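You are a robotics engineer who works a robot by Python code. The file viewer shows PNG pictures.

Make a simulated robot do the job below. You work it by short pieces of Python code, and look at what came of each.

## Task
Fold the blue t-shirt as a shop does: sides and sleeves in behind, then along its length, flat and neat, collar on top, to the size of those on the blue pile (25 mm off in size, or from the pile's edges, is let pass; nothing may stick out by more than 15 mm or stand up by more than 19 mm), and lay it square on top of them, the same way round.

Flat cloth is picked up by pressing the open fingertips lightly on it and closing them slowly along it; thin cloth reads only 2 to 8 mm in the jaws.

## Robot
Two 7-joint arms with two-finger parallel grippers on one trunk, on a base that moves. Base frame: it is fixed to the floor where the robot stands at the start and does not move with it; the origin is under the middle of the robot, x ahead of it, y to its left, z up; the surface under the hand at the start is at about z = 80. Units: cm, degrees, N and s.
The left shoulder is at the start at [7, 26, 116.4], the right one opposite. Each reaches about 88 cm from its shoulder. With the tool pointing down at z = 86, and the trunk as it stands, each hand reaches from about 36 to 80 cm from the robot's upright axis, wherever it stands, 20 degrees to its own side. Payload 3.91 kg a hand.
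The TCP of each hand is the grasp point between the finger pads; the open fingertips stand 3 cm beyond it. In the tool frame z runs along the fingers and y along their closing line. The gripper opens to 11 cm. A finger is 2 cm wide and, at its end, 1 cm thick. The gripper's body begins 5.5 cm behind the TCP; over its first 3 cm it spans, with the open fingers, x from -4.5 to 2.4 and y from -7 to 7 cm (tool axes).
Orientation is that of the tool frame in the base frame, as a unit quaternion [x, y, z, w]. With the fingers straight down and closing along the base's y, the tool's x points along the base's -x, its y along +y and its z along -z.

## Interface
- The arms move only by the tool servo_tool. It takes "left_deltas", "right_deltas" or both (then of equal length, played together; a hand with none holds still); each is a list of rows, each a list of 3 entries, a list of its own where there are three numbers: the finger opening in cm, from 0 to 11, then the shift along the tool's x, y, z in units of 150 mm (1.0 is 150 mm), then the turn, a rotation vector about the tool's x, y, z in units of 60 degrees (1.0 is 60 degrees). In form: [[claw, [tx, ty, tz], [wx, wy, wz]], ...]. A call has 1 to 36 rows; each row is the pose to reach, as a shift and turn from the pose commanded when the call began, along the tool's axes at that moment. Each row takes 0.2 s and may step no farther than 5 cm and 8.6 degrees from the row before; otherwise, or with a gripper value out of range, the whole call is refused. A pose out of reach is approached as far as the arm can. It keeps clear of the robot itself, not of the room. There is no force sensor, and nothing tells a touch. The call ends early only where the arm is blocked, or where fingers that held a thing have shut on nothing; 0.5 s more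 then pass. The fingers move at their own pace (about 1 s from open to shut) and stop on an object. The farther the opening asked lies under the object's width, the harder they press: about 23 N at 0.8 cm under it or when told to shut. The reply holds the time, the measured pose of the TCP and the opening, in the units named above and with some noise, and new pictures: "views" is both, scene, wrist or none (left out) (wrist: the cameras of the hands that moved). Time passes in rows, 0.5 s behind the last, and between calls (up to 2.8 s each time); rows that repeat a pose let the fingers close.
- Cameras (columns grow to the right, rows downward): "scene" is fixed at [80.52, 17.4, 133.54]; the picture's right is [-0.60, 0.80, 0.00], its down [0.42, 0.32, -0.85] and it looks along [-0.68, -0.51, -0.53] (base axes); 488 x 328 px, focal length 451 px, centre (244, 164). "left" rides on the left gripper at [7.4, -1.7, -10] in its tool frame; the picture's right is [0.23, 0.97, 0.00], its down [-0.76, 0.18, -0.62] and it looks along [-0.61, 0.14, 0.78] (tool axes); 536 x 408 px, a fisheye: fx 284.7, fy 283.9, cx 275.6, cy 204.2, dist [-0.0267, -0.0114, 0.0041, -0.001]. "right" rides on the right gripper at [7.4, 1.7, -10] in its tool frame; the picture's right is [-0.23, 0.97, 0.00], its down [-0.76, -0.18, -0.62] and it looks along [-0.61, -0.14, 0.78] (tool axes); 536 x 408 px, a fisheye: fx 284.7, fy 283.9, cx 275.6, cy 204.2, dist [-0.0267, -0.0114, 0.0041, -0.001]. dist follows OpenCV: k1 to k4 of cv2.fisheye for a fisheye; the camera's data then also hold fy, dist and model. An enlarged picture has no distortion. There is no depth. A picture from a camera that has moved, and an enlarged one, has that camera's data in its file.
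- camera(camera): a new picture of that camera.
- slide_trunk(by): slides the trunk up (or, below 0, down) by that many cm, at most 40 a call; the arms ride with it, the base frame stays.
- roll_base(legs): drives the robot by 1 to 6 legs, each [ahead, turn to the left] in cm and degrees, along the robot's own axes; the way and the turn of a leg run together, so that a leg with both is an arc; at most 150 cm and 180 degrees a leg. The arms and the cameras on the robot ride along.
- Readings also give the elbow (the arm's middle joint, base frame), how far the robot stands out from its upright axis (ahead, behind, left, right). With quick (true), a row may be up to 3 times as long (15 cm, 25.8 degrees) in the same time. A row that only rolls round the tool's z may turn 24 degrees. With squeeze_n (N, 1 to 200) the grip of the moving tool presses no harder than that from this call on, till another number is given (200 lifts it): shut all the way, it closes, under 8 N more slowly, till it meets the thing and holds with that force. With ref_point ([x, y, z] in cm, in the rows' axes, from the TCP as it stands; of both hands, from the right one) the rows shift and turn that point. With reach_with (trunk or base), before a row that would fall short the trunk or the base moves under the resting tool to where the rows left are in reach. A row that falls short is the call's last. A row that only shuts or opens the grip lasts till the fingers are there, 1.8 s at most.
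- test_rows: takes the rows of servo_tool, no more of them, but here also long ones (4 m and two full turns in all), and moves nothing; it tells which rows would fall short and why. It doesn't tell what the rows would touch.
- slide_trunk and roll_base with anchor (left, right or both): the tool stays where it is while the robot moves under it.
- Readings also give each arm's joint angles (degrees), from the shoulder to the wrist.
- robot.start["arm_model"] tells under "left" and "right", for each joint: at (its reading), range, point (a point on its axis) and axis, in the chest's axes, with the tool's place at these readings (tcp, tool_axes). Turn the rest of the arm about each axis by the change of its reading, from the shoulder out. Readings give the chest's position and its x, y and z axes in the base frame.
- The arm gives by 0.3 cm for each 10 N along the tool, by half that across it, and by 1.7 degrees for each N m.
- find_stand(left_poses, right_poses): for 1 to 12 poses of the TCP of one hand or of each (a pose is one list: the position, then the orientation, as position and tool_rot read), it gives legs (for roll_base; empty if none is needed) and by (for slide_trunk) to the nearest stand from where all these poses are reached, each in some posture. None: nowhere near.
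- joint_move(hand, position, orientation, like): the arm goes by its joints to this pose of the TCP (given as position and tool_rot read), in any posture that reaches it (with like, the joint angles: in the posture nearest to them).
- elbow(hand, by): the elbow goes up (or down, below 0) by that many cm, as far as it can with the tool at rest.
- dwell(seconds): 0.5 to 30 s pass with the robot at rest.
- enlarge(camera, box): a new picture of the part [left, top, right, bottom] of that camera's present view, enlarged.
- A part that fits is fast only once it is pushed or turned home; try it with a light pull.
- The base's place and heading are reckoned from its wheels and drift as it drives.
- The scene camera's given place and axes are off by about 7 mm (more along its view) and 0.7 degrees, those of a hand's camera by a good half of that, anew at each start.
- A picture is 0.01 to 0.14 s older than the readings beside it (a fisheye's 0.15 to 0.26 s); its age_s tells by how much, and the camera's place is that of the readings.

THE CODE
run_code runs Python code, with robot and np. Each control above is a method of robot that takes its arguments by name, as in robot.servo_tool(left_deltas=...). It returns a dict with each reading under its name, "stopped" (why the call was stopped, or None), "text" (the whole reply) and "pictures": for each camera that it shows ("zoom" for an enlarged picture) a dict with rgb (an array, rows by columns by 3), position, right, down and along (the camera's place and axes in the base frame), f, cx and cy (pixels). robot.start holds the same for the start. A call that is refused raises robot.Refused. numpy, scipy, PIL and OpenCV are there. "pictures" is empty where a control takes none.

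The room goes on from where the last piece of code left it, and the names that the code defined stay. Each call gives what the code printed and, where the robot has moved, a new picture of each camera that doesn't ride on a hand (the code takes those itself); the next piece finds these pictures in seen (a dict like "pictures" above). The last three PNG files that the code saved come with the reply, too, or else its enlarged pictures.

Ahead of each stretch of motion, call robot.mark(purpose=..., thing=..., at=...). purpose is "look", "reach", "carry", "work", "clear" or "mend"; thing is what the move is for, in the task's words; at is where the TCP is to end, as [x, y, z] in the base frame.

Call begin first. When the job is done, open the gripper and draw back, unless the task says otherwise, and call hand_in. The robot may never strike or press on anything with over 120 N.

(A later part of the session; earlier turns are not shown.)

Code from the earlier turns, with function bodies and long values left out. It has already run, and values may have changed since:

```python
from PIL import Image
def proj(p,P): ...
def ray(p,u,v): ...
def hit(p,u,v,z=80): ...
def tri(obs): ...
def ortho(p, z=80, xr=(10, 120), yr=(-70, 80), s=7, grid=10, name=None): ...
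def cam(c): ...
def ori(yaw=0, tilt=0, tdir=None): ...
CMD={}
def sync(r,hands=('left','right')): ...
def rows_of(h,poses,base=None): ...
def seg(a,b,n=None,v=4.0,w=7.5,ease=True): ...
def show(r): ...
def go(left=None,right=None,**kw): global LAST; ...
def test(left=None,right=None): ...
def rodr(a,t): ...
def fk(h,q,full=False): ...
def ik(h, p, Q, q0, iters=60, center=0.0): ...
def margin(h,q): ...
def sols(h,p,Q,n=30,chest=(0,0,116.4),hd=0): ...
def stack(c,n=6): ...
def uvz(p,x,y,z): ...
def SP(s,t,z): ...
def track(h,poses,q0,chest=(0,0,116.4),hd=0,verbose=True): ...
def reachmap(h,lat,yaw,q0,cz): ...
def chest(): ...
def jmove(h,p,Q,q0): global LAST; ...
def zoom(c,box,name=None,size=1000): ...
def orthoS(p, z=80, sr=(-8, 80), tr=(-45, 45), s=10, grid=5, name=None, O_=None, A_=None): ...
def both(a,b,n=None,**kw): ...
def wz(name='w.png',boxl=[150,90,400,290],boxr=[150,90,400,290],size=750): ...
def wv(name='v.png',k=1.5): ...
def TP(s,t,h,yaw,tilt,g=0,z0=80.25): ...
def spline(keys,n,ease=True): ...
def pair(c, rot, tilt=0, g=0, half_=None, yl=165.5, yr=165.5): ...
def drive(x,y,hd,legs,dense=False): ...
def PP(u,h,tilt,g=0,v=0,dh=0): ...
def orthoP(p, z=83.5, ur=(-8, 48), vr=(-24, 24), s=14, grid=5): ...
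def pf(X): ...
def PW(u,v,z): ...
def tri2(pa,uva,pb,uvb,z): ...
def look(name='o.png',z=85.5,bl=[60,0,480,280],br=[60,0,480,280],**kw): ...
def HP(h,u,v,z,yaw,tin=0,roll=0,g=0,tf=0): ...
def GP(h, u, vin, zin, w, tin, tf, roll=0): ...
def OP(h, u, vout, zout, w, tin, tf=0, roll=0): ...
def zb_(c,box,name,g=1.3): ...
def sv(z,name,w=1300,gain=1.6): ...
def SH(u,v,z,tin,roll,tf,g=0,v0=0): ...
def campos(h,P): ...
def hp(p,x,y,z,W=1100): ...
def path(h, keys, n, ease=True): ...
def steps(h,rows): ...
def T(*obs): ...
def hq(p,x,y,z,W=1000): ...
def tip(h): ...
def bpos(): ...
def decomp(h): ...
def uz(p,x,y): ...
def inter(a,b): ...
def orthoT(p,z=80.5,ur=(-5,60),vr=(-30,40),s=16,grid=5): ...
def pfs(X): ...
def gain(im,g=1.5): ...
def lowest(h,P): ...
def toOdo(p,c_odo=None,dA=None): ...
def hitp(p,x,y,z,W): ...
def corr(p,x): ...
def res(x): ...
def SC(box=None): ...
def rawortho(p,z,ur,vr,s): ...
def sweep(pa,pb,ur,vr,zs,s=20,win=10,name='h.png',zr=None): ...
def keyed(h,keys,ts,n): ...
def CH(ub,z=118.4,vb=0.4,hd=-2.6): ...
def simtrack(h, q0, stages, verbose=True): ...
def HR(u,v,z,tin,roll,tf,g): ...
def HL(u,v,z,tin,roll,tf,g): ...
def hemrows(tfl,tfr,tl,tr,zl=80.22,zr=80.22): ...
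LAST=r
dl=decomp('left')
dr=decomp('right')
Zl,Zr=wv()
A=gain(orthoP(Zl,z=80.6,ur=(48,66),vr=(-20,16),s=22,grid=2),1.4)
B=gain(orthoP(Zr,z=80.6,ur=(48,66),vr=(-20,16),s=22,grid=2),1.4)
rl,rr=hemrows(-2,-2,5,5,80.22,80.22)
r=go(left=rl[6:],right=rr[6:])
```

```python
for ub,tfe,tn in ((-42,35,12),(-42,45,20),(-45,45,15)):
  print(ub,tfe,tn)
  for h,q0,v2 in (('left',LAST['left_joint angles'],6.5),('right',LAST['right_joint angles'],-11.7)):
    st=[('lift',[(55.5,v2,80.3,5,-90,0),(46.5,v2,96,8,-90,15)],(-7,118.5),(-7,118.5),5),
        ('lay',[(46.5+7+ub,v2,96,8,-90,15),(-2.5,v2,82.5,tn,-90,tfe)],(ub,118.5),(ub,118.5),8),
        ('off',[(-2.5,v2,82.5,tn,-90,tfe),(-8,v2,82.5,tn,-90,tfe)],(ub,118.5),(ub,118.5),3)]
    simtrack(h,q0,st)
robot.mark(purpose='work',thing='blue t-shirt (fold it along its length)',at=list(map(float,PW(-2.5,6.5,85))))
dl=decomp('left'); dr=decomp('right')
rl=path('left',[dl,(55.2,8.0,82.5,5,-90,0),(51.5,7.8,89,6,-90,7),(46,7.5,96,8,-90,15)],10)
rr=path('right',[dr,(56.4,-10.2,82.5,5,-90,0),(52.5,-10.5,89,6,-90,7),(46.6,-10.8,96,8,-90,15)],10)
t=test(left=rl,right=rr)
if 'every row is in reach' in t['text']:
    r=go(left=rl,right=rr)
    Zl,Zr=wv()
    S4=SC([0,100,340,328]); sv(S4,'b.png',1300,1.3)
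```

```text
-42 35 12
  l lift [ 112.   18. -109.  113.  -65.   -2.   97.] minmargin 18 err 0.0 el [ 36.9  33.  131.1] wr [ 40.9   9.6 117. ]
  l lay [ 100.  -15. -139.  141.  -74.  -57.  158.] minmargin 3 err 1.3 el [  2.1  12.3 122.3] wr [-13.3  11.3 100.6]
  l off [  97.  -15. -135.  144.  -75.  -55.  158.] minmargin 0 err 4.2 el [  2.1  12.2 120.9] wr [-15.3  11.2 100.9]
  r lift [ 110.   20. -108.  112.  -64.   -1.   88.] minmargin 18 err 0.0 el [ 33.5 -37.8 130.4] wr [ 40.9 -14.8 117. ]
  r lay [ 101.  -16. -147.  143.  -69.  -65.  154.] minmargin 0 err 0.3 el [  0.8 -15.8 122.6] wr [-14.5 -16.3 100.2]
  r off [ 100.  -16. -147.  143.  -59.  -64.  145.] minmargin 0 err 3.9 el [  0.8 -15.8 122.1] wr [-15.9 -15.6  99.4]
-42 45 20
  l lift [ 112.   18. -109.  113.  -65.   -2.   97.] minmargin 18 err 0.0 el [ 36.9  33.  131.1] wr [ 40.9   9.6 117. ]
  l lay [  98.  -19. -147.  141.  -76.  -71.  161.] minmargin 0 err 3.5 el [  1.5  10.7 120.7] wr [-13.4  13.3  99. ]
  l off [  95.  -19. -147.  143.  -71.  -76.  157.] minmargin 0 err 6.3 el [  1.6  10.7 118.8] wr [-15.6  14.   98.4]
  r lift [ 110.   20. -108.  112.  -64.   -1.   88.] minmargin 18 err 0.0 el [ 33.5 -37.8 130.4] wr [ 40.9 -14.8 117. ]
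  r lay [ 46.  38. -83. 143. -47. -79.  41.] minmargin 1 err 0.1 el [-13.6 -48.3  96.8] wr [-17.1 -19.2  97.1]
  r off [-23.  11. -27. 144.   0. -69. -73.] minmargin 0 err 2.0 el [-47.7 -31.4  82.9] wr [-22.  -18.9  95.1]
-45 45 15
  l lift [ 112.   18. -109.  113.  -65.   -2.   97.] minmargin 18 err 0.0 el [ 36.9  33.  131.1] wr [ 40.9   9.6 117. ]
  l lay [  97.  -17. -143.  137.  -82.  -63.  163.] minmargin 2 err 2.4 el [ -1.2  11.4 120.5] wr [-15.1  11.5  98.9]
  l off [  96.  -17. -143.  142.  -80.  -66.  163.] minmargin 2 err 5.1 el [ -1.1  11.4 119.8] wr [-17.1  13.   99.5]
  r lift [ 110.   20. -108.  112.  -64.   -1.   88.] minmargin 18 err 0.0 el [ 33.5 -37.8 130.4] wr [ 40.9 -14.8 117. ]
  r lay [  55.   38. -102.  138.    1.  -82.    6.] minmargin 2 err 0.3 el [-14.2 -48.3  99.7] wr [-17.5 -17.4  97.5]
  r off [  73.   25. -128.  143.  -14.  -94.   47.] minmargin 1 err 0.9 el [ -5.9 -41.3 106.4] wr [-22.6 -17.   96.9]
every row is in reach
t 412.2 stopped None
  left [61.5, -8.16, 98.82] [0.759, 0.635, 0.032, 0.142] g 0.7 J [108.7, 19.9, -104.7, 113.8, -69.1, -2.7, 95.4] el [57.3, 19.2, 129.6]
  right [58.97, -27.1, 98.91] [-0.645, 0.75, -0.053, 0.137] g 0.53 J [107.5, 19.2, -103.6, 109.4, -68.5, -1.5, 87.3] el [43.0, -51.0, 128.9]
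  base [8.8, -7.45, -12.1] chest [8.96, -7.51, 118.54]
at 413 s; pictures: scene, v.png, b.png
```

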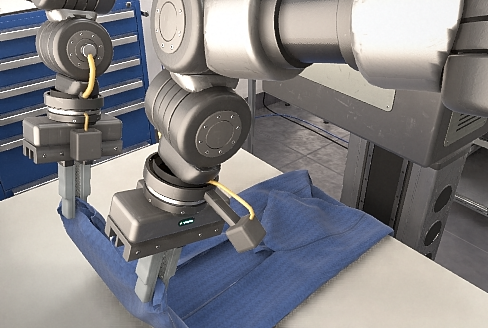

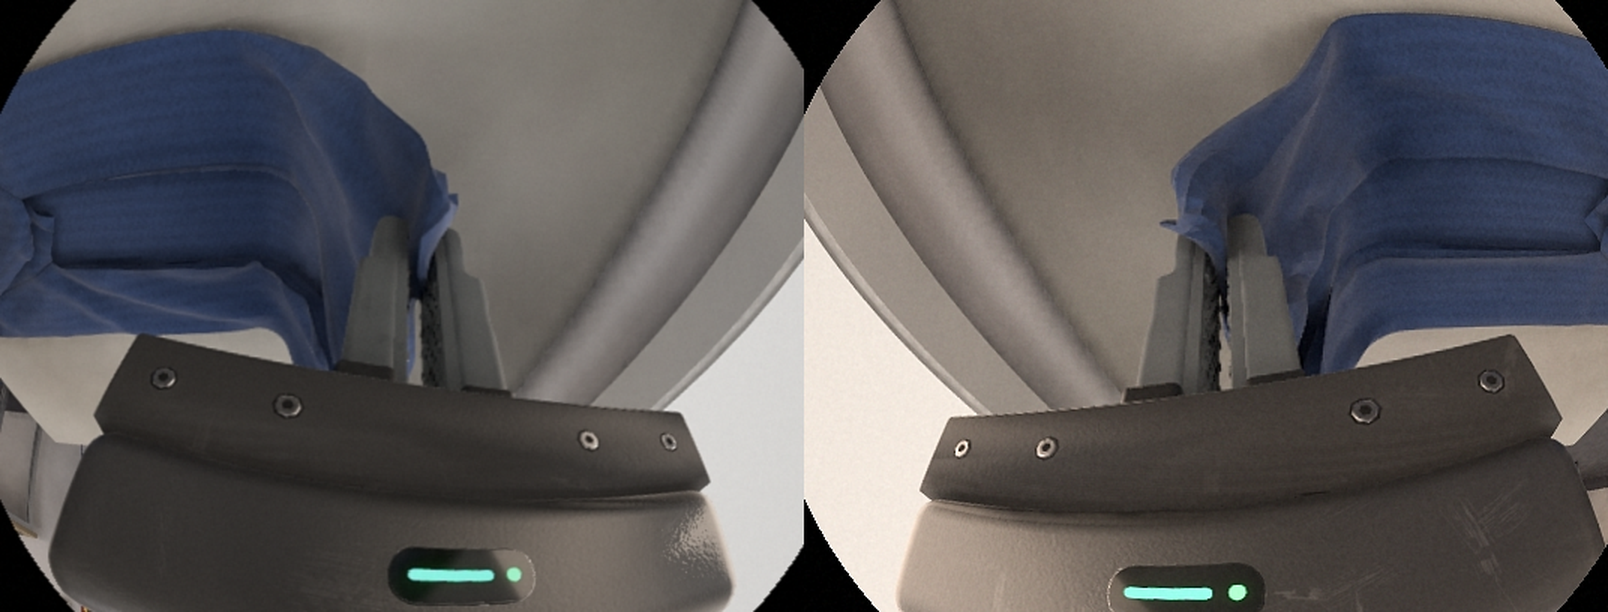

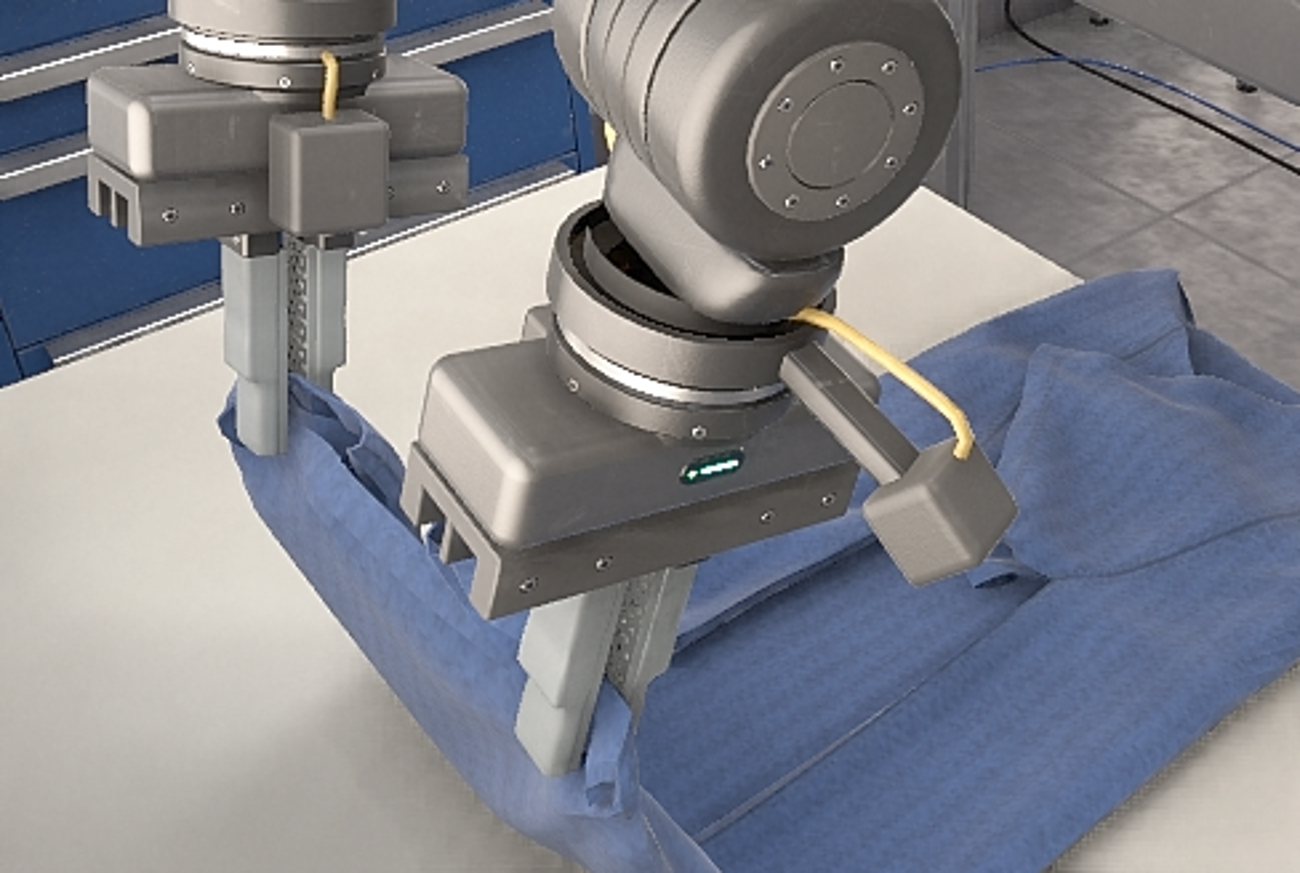

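```python
dl=decomp('left'); dr=decomp('right')
rl=path('left',[dl,(39,5.9,102.5,8,-90,28)],5); rr=path('right',[dr,(39.3,-12.4,102.5,8,-90,28)],5)
t=test(left=rl,right=rr)
if 'every row is in reach' in t['text']:
    r=go(left=rl,right=rr)
    r=robot.roll_base(legs=[[-20,0]]); LAST=r; sync(r); show(r)
    print(decomp('left'),decomp('right'),bpos())
    if min(r['left_grip_width'],r['right_grip_width'])>0.2:
        r=robot.roll_base(legs=[[-33,0]],anchor='both'); LAST=r; sync(r); show(r)
        print(decomp('left'),decomp('right'),bpos())
    Zl,Zr=wv()
    S4=SC([60,80,420,328]); sv(S4,'b.png',1300,1.3)
```

```text
every row is in reach
t 414.9 stopped None
  left [53.6, -8.63, 105.11] [0.748, 0.616, 0.104, 0.226] g 0.68 J [125.6, 11.3, -106.9, 136.3, -68.2, -9.5, 124.7] el [52.5, 14.5, 139.7]
  right [50.91, -27.4, 105.1] [-0.639, 0.727, -0.141, 0.207] g 0.52 J [121.9, 19.7, -104.5, 137.0, -69.9, -10.7, 112.6] el [39.3, -50.6, 137.2]
  base [8.8, -7.45, -12.1] chest [8.96, -7.53, 118.52]
t 417.0 stopped None
  left [33.37, -4.19, 105.23] [0.747, 0.616, 0.107, 0.228] g 0.68 J [125.7, 11.1, -106.9, 136.3, -68.4, -9.6, 124.9] el [32.3, 18.8, 139.8]
  right [30.72, -22.94, 105.18] [-0.641, 0.726, -0.141, 0.207] g 0.52 J [121.9, 19.7, -104.5, 137.0, -69.9, -10.7, 112.6] el [19.3, -46.2, 137.2]
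  base [-11.45, -3.54, -11.8] chest [-11.31, -3.18, 118.52]
(np.float64(18.3), np.float64(6.9), np.float64(102.6), np.float64(7.74), np.float64(-90.27), np.float64(28.2)) (np.float64(18.7), np.float64(-11.2), np.float64(102.6), np.float64(7.91), np.float64(-90.21), np.float64(27.99)) [-27.5   0.7  -2.5]
t 424.6 stopped None
  left [33.11, -3.86, 105.16] [0.747, 0.616, 0.106, 0.227] g 0.68 J [108.3, -1.0, -120.4, 46.1, -55.1, 16.6, 56.9] el [3.1, 17.3, 128.9]
  right [30.43, -22.6, 105.12] [-0.641, 0.726, -0.141, 0.207] g 0.52 J [106.5, 2.0, -117.5, 42.5, -55.6, 18.1, 45.7] el [-6.0, -29.1, 127.9]
  base [-44.04, 3.75, -11.6] chest [-43.89, 3.77, 118.54]
(np.float64(17.9), np.float64(7.2), np.float64(102.5), np.float64(7.76), np.float64(-90.26), np.float64(28.05)) (np.float64(18.3), np.float64(-10.9), np.float64(102.5), np.float64(7.91), np.float64(-90.21), np.float64(27.99)) [-60.8   2.6  -2.3]
at 425 s; pictures: scene, v.png, b.png
```

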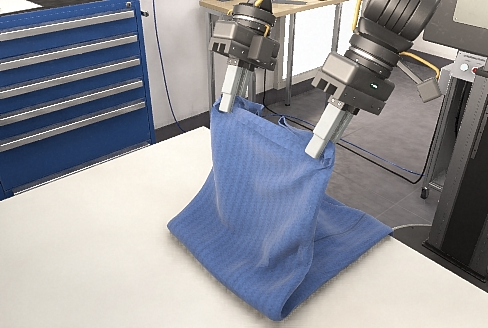

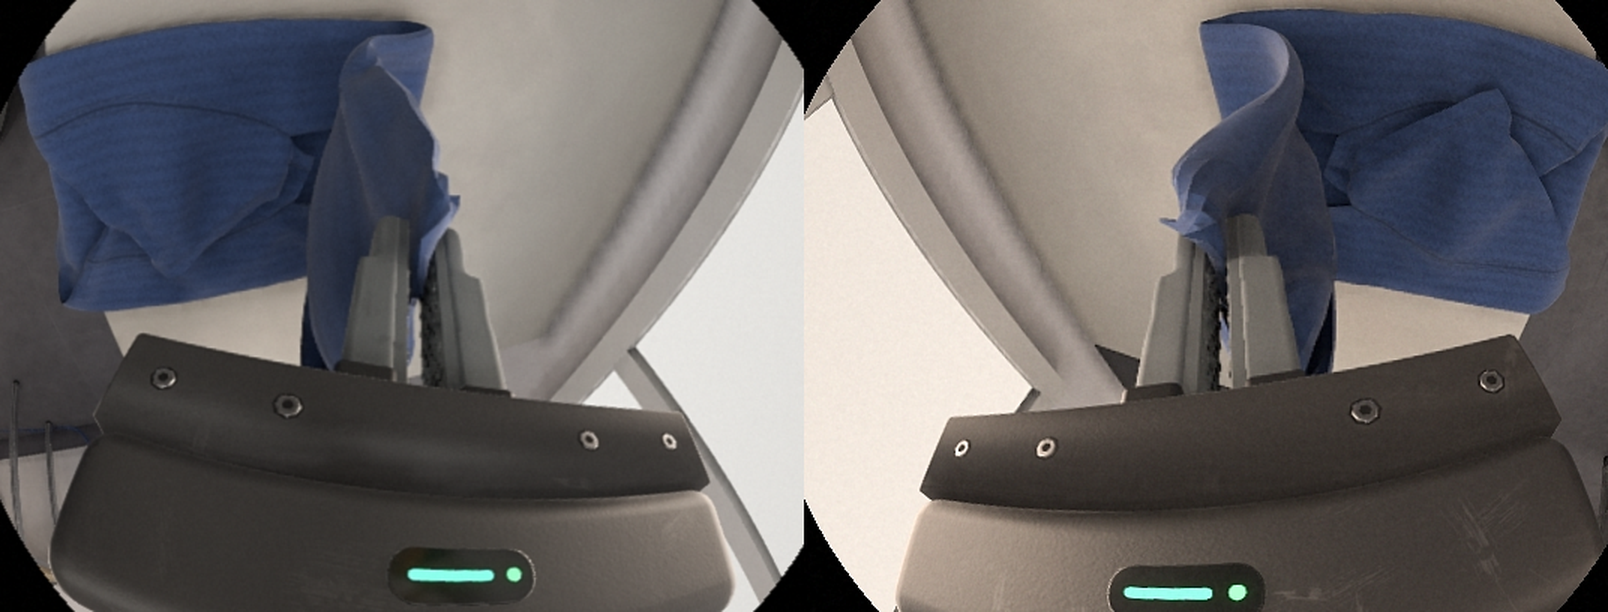

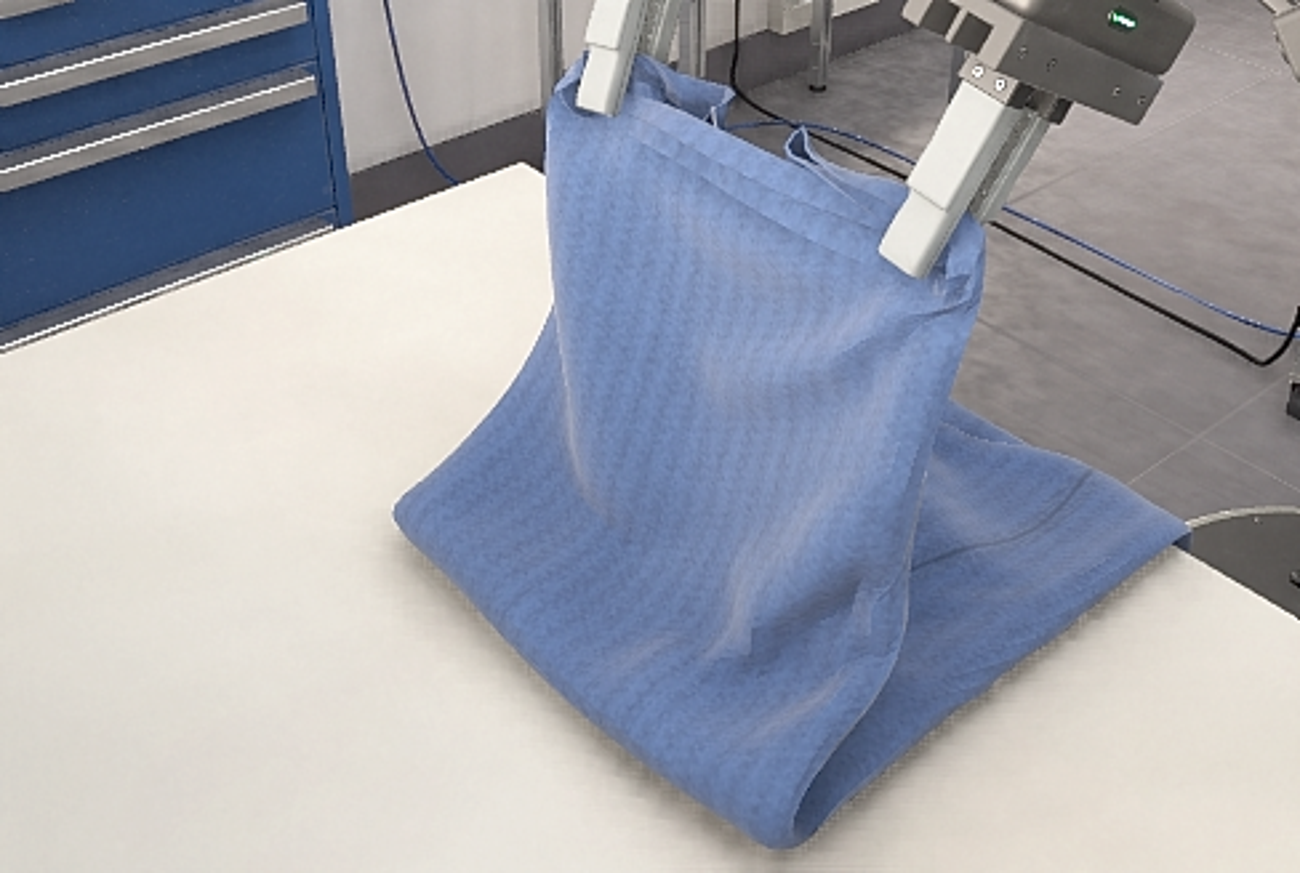

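```python
A=gain(orthoP(Zl,z=81,ur=(-6,36),vr=(-20,16),s=20,grid=2),1.5)
B=gain(orthoP(Zr,z=81,ur=(-6,36),vr=(-20,16),s=20,grid=2),1.5)
Image.fromarray(np.hstack([A,B])).save('a.png')
Image.fromarray(gain(orthoP(S4,z=81,ur=(-6,36),vr=(-20,16),s=20,grid=2),1.2)).save('b.png')
print(T((S4,790,835,1300),(Zl,432,30,804)),T((S4,394,512,1300),(Zr,397,24,804)))
```

```text
(array([28.8, 11.4, 81.5]), array([[-1.3, -1. ],
       [-0.3, -1.3]])) (array([ 29.5, -15.7,  81.6]), array([[ 3.8,  1.1],
       [-4. , -2. ]]))
at 425 s; pictures: a.png, b.png
```

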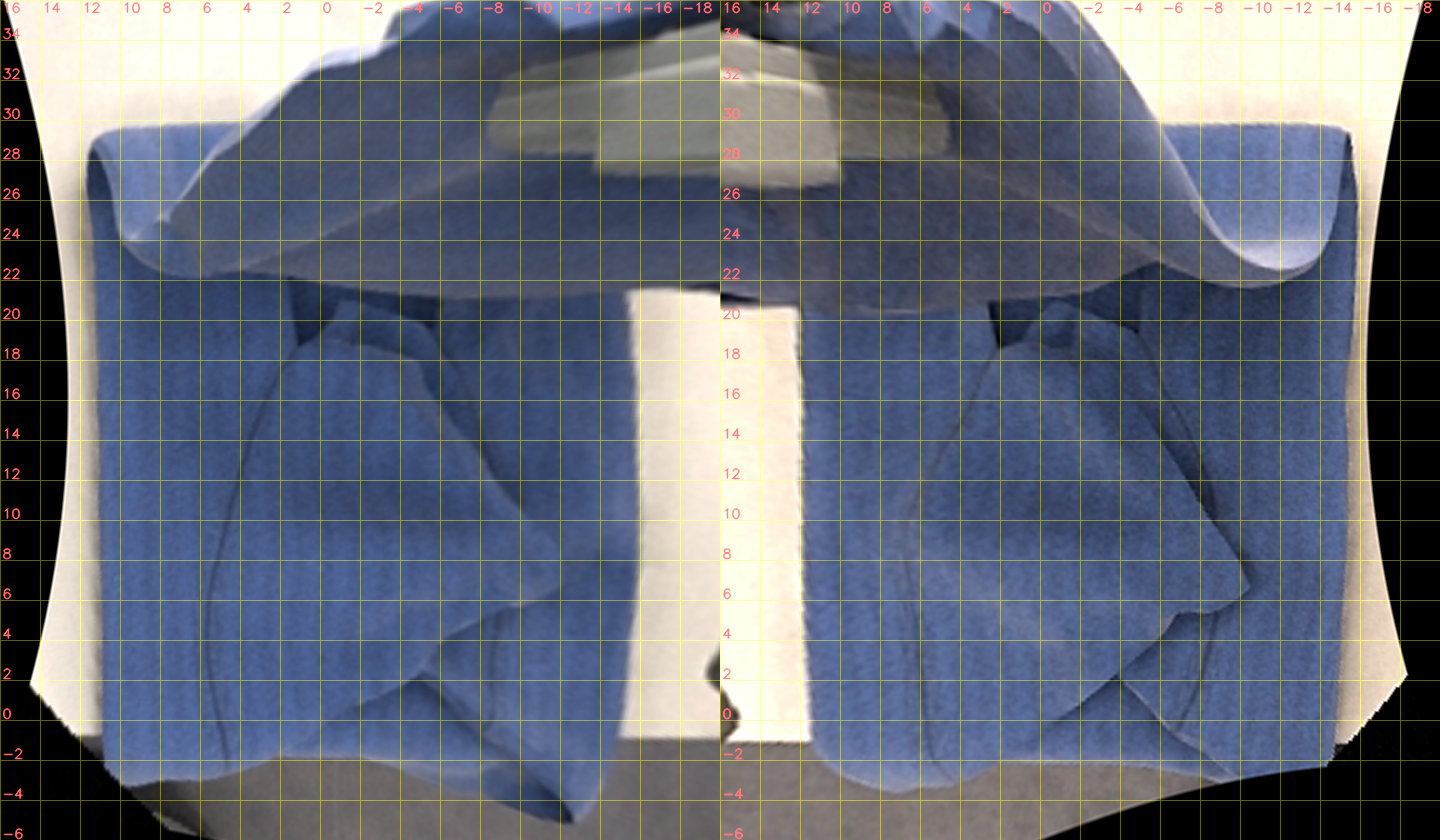

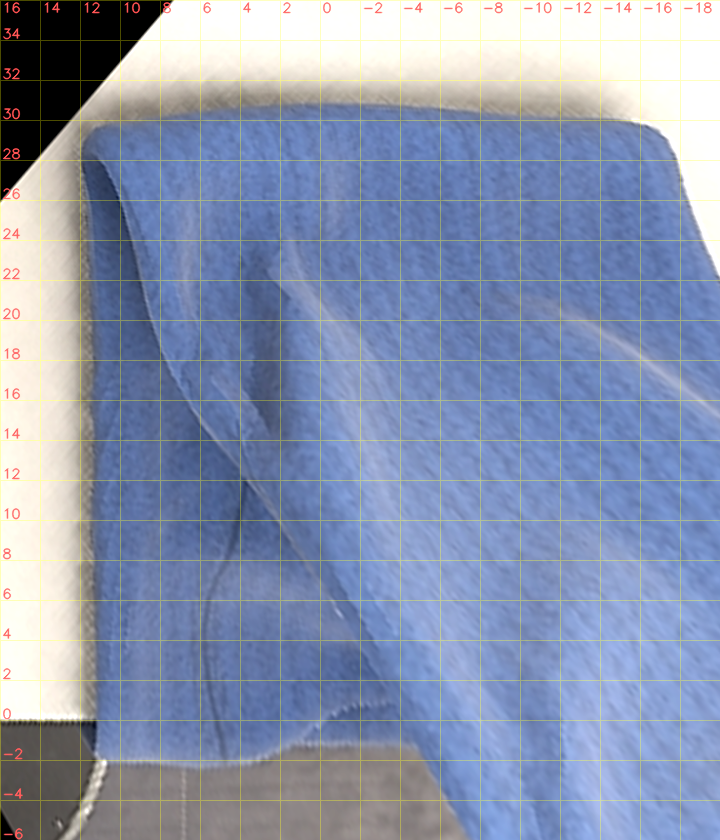

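```python
dl=decomp('left'); dr=decomp('right')
rl=path('left',[dl,(12,7.2,101.5,9,-90,32),(4.3,7.2,92,11,-90,44),(-1.8,7.2,83.2,12,-90,55)],14)
rr=path('right',[dr,(12.2,-11.0,101.5,9,-90,32),(4.4,-11.1,92,11,-90,44),(-1.8,-11.1,83.2,12,-90,55)],14)
print(steps('left',rl),steps('right',rr),lowest('left',rl[-1]))
t=test(left=rl,right=rr)
if 'every row is in reach' in t['text']:
    r=go(left=rl,right=rr)
    Zl,Zr=wv()
    S4=SC([110,130,430,328]); sv(S4,'b.png',1300,1.3)
    A=gain(orthoP(Zl,z=81.5,ur=(-6,32),vr=(-20,16),s=14,grid=2),1.5)
    B=gain(orthoP(Zr,z=81.5,ur=(-6,32),vr=(-20,16),s=14,grid=2),1.5)
    C=gain(orthoP(S4,z=81.5,ur=(-6,32),vr=(-20,16),s=14,grid=2),1.2)
    Image.fromarray(np.hstack([A,B,C])).save('a.png')
```

```text
(np.float64(2.73), np.float64(2.5)) (np.float64(2.76), np.float64(2.52)) (np.float64(81.9), np.float64(82.26))
every row is in reach
t 429.0 stopped None
  left [12.76, -0.34, 84.89] [0.703, 0.536, 0.228, 0.408] g 0.67 J [90.4, 11.2, -127.5, 111.3, -41.6, -67.5, 83.0] el [6.0, 25.1, 116.9]
  right [9.49, -19.56, 84.89] [-0.608, 0.642, -0.29, 0.367] g 0.52 J [84.5, 28.9, -125.8, 114.5, -4.1, -63.0, 34.7] el [-12.2, -45.7, 113.4]
  base [-44.04, 3.75, -11.6] chest [-43.89, 3.76, 118.5]
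at 430 s; pictures: scene, v.png, b.png, a.png
```

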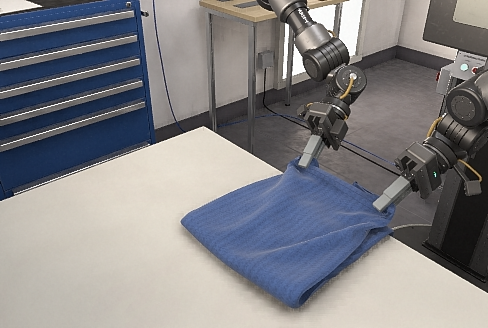

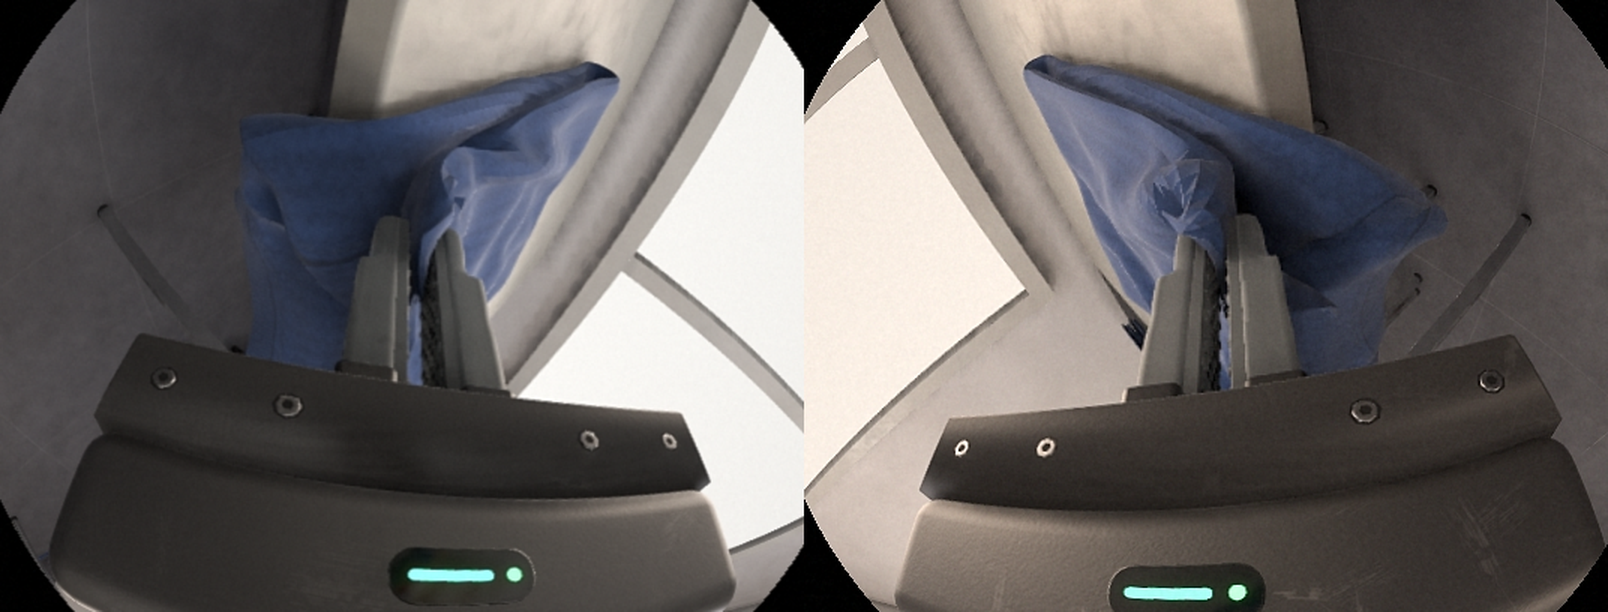

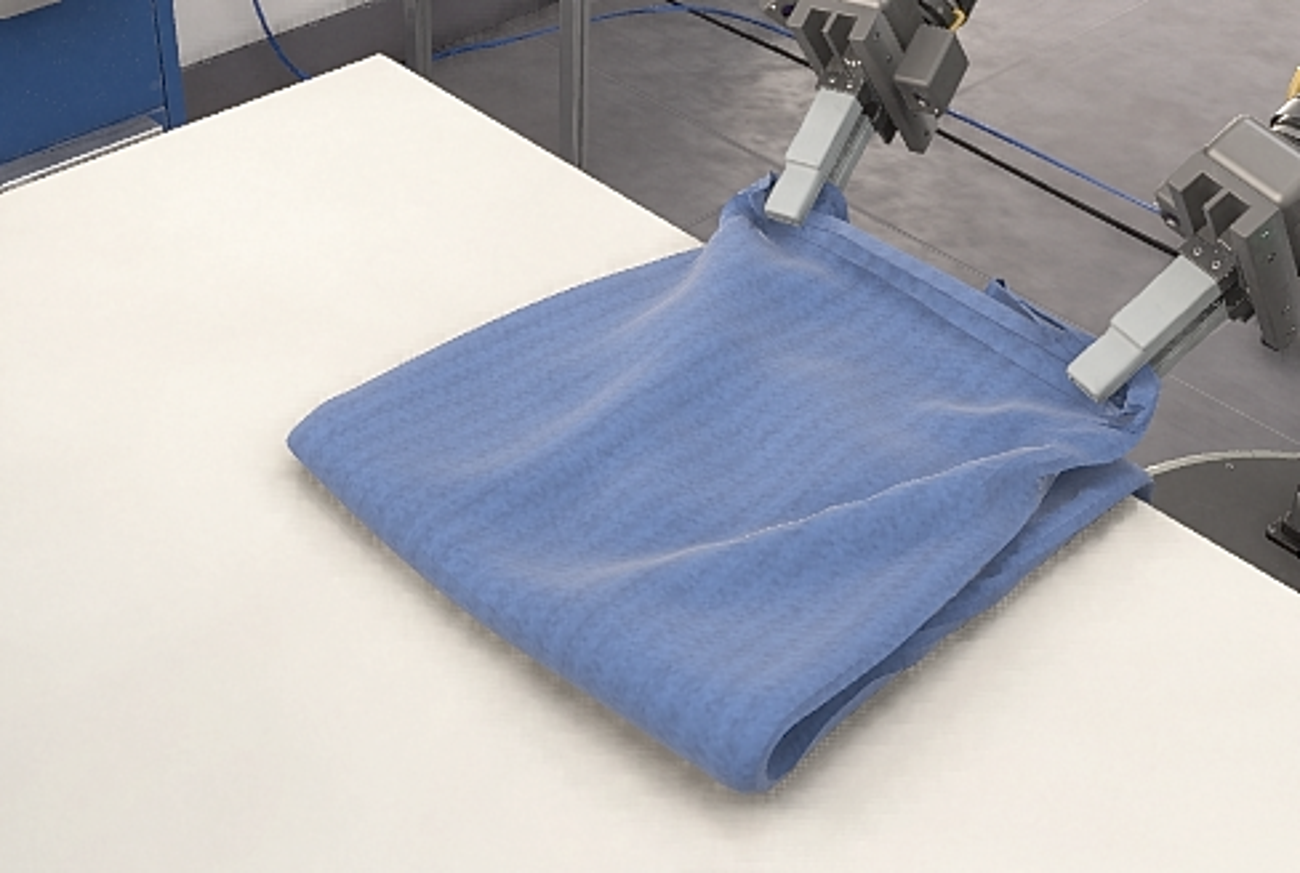

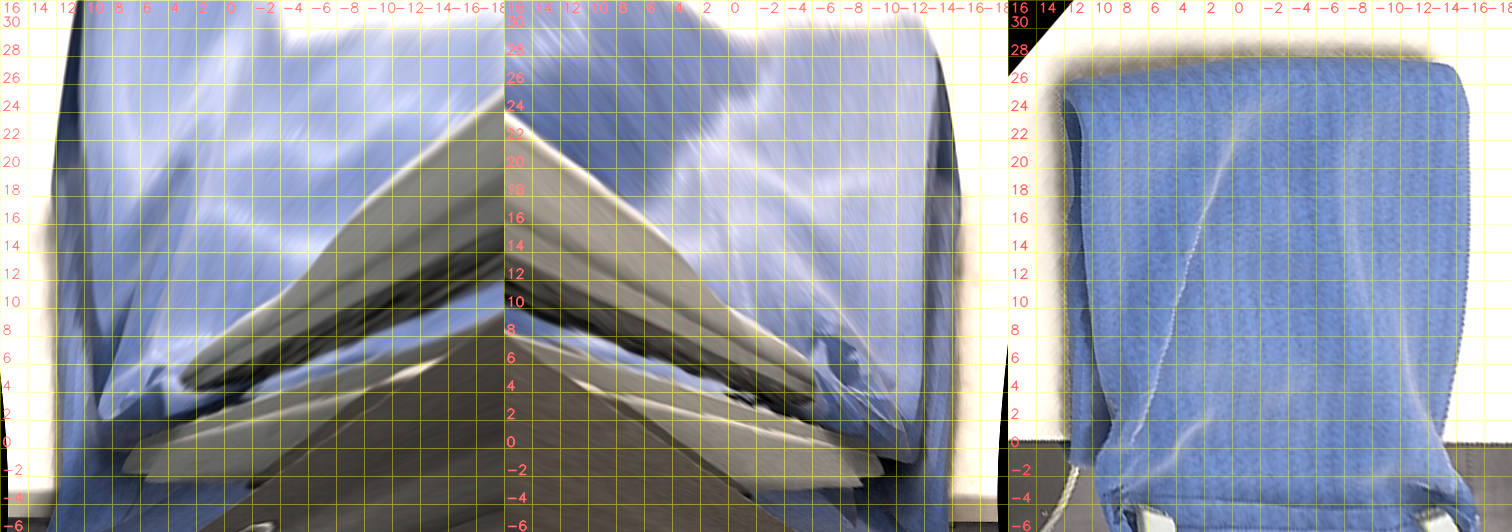

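```python
def LP(h,u,v,z,tin,tf,g,gc=None):
    # pose from the near/lower finger's pad tip (u,z), jaws closing in the u-z plane
    w=g if gc is None else gc; t=np.radians(tf)
    return HP(h,u+w/2*np.cos(t),v,z+w/2*np.sin(t),180 if h=='left' else 0,tin,-90,g,tf)
robot.mark(purpose='clear',thing='blue t-shirt (hem)',at=list(map(float,PW(-13,-2,81))))
K=[(-2.0,82.9,55,1.8),(-2.1,82.7,57,3.3),(-2.4,82.4,60,4.8),(-3.2,82.0,63,6.0),(-4.6,81.4,66,6.8),(-6.4,80.6,68,7.4),(-8.3,79.6,70,7.8),(-10,78.5,71,8),(-11,77.5,72,8)]
rl=[LP('left',u,7.2+0.12*i,z,12+i,tf,g) for i,(u,z,tf,g) in enumerate(K)]
rr=[LP('right',u,-11.1-0.12*i,z,12+i,tf,g) for i,(u,z,tf,g) in enumerate(K)]
print(steps('left',rl),steps('right',rr))
t=test(left=rl,right=rr)
for h,R_ in (('left',rl),('right',rr)): q=track(h,[(p[0],p[1]) for p in R_[::2]],LAST[h+'_joint angles'],*chest())
```

```text
(np.float64(2.16), np.float64(3.16)) (np.float64(2.16), np.float64(3.16))
every row is in reach
    [13. -0. 85.] [  71.   25. -101.  112.  -30.  -72.   42.] m 32 err 0.0 el [ 40.  39. -12.]
    [13. -0. 86.] [  65.   28. -107.  113.   22.  -72.   -5.] m 31 err 0.0 el [ 38.  41. -16.]
    [11.  1. 86.] [ 35.  25. -81. 115.  53. -59. -63.] m 29 err 0.0 el [ 28.  39. -29.]
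    [ 7.  2. 84.] [ 16.  22. -65. 118.  48. -46. -78.] m 26 err 0.0 el [ 18.  37. -34.]
    [ 5.  2. 82.] [  8.  22. -61. 118.  43. -38. -79.] m 26 err 0.0 el [ 13.  38. -36.]
    [ 10. -20.  85.] [ 58.  37. -88. 114. -10. -63.   7.] m 30 err 0.0 el [ 34. -46. -17.]
    [ 10. -20.  86.] [ 46.  37. -79. 115.   8. -60. -18.] m 29 err 0.0 el [ 30. -47. -22.]
    [  8. -20.  86.] [ 35.  37. -74. 117.  27. -53. -42.] m 27 err 0.0 el [ 26. -46. -26.]
    [  4. -20.  84.] [ 23.  37. -69. 120.  34. -44. -56.] m 24 err 0.0 el [ 20. -46. -29.]
    [  1. -20.  82.] [ 14.  37. -65. 120.  34. -36. -60.] m 24 err 0.0 el [ 16. -47. -31.]
at 430 s; pictures: scene
```

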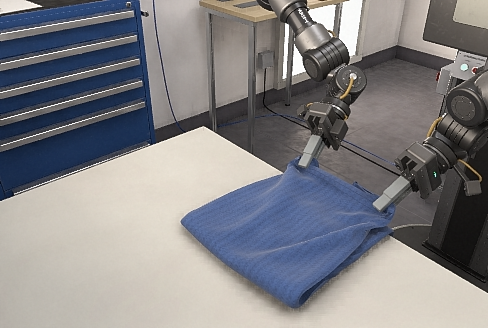

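```python
r=go(left=rl,right=rr)
Zl,Zr=wv()
S4=SC([110,130,430,328]); sv(S4,'b.png',1300,1.3)
Zl1=zoom('left',[110,0,440,290]); Zr1=zoom('right',[100,0,430,290])
Image.fromarray(np.hstack([np.array(Image.fromarray(gain(z['rgb'],1.6)).resize((900,900),Image.BICUBIC)) for z in (Zl1,Zr1)])).save('a.png')
```

```text
t 438.1 stopped None
  left [4.8, 2.43, 82.16] [0.672, 0.44, 0.266, 0.533] g 7.99 J [30.1, 27.6, -94.3, 116.8, 68.2, -42.8, -70.3] el [-11.9, 38.8, 88.2]
  right [1.16, -19.62, 82.18] [0.592, -0.542, 0.351, -0.482] g 8.09 J [50.9, 35.8, -122.1, 117.8, 72.3, -41.7, -50.4] el [-22.8, -47.6, 97.0]
  base [-44.04, 3.75, -11.6] chest [-43.92, 3.76, 118.61]
at 438 s; pictures: scene, v.png, b.png, a.png
```

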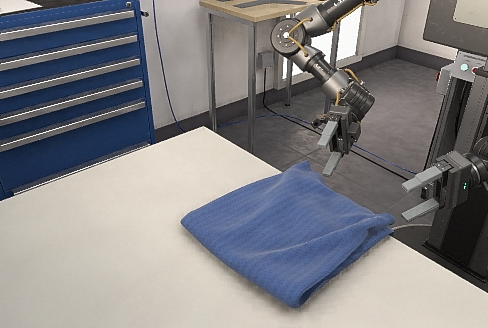

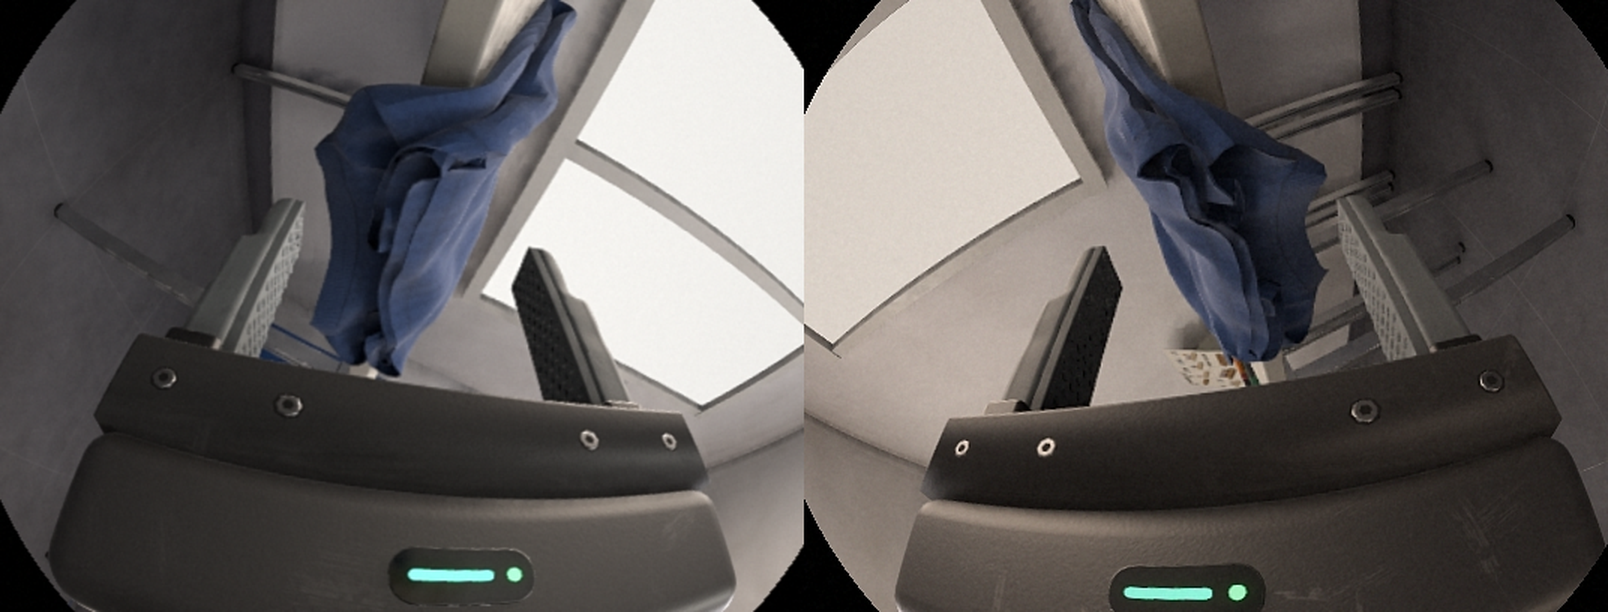

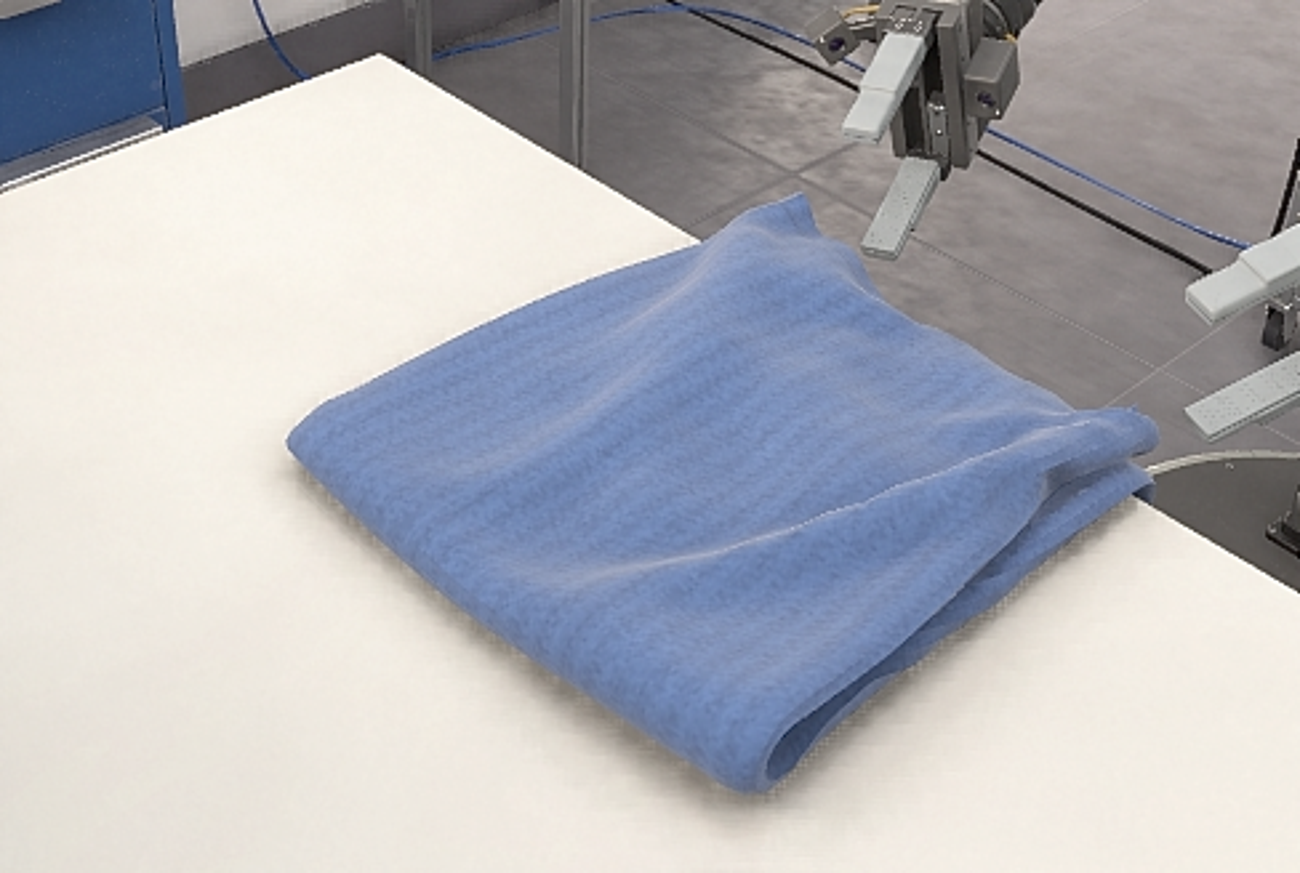

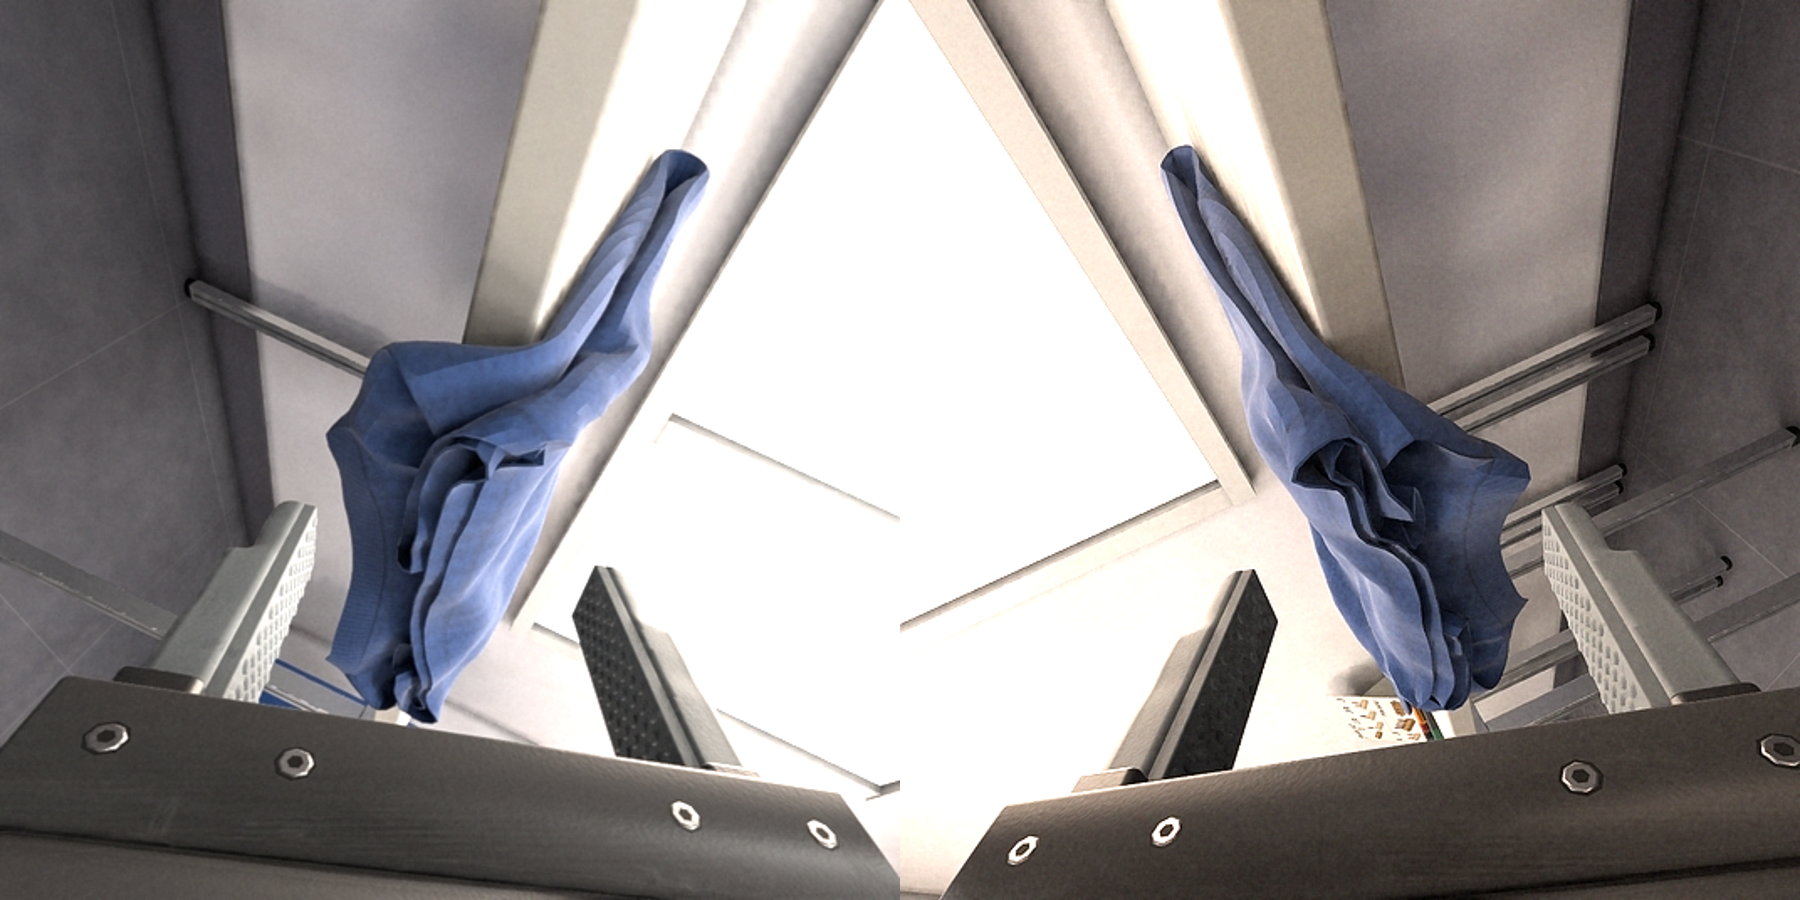

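```python
Zl2=zoom('left',[190,40,390,260]); Zr2=zoom('right',[160,50,370,260])
def up(z,w,g=1.8): 
    return np.array(Image.fromarray(gain(z['rgb'],g)).resize((w,int(w*z['rgb'].shape[0]/z['rgb'].shape[1])),Image.BICUBIC))
Image.fromarray(up(Zl2,1100)).save('a.png'); Image.fromarray(up(Zr2,1100)).save('b.png')
S5=SC([260,150,410,260]); sv(S5,'c.png',1200,1.3)
print(campos('left',CMD['left']),campos('right',CMD['right']))
```

```text
(array([-19.5,  19.6,  82.7]), array([ 0.54, -0.84, -0.03])) (array([-19.5, -23.5,  82.7]), array([ 0.54,  0.84, -0.03]))
at 438 s; pictures: a.png, b.png, c.png
```

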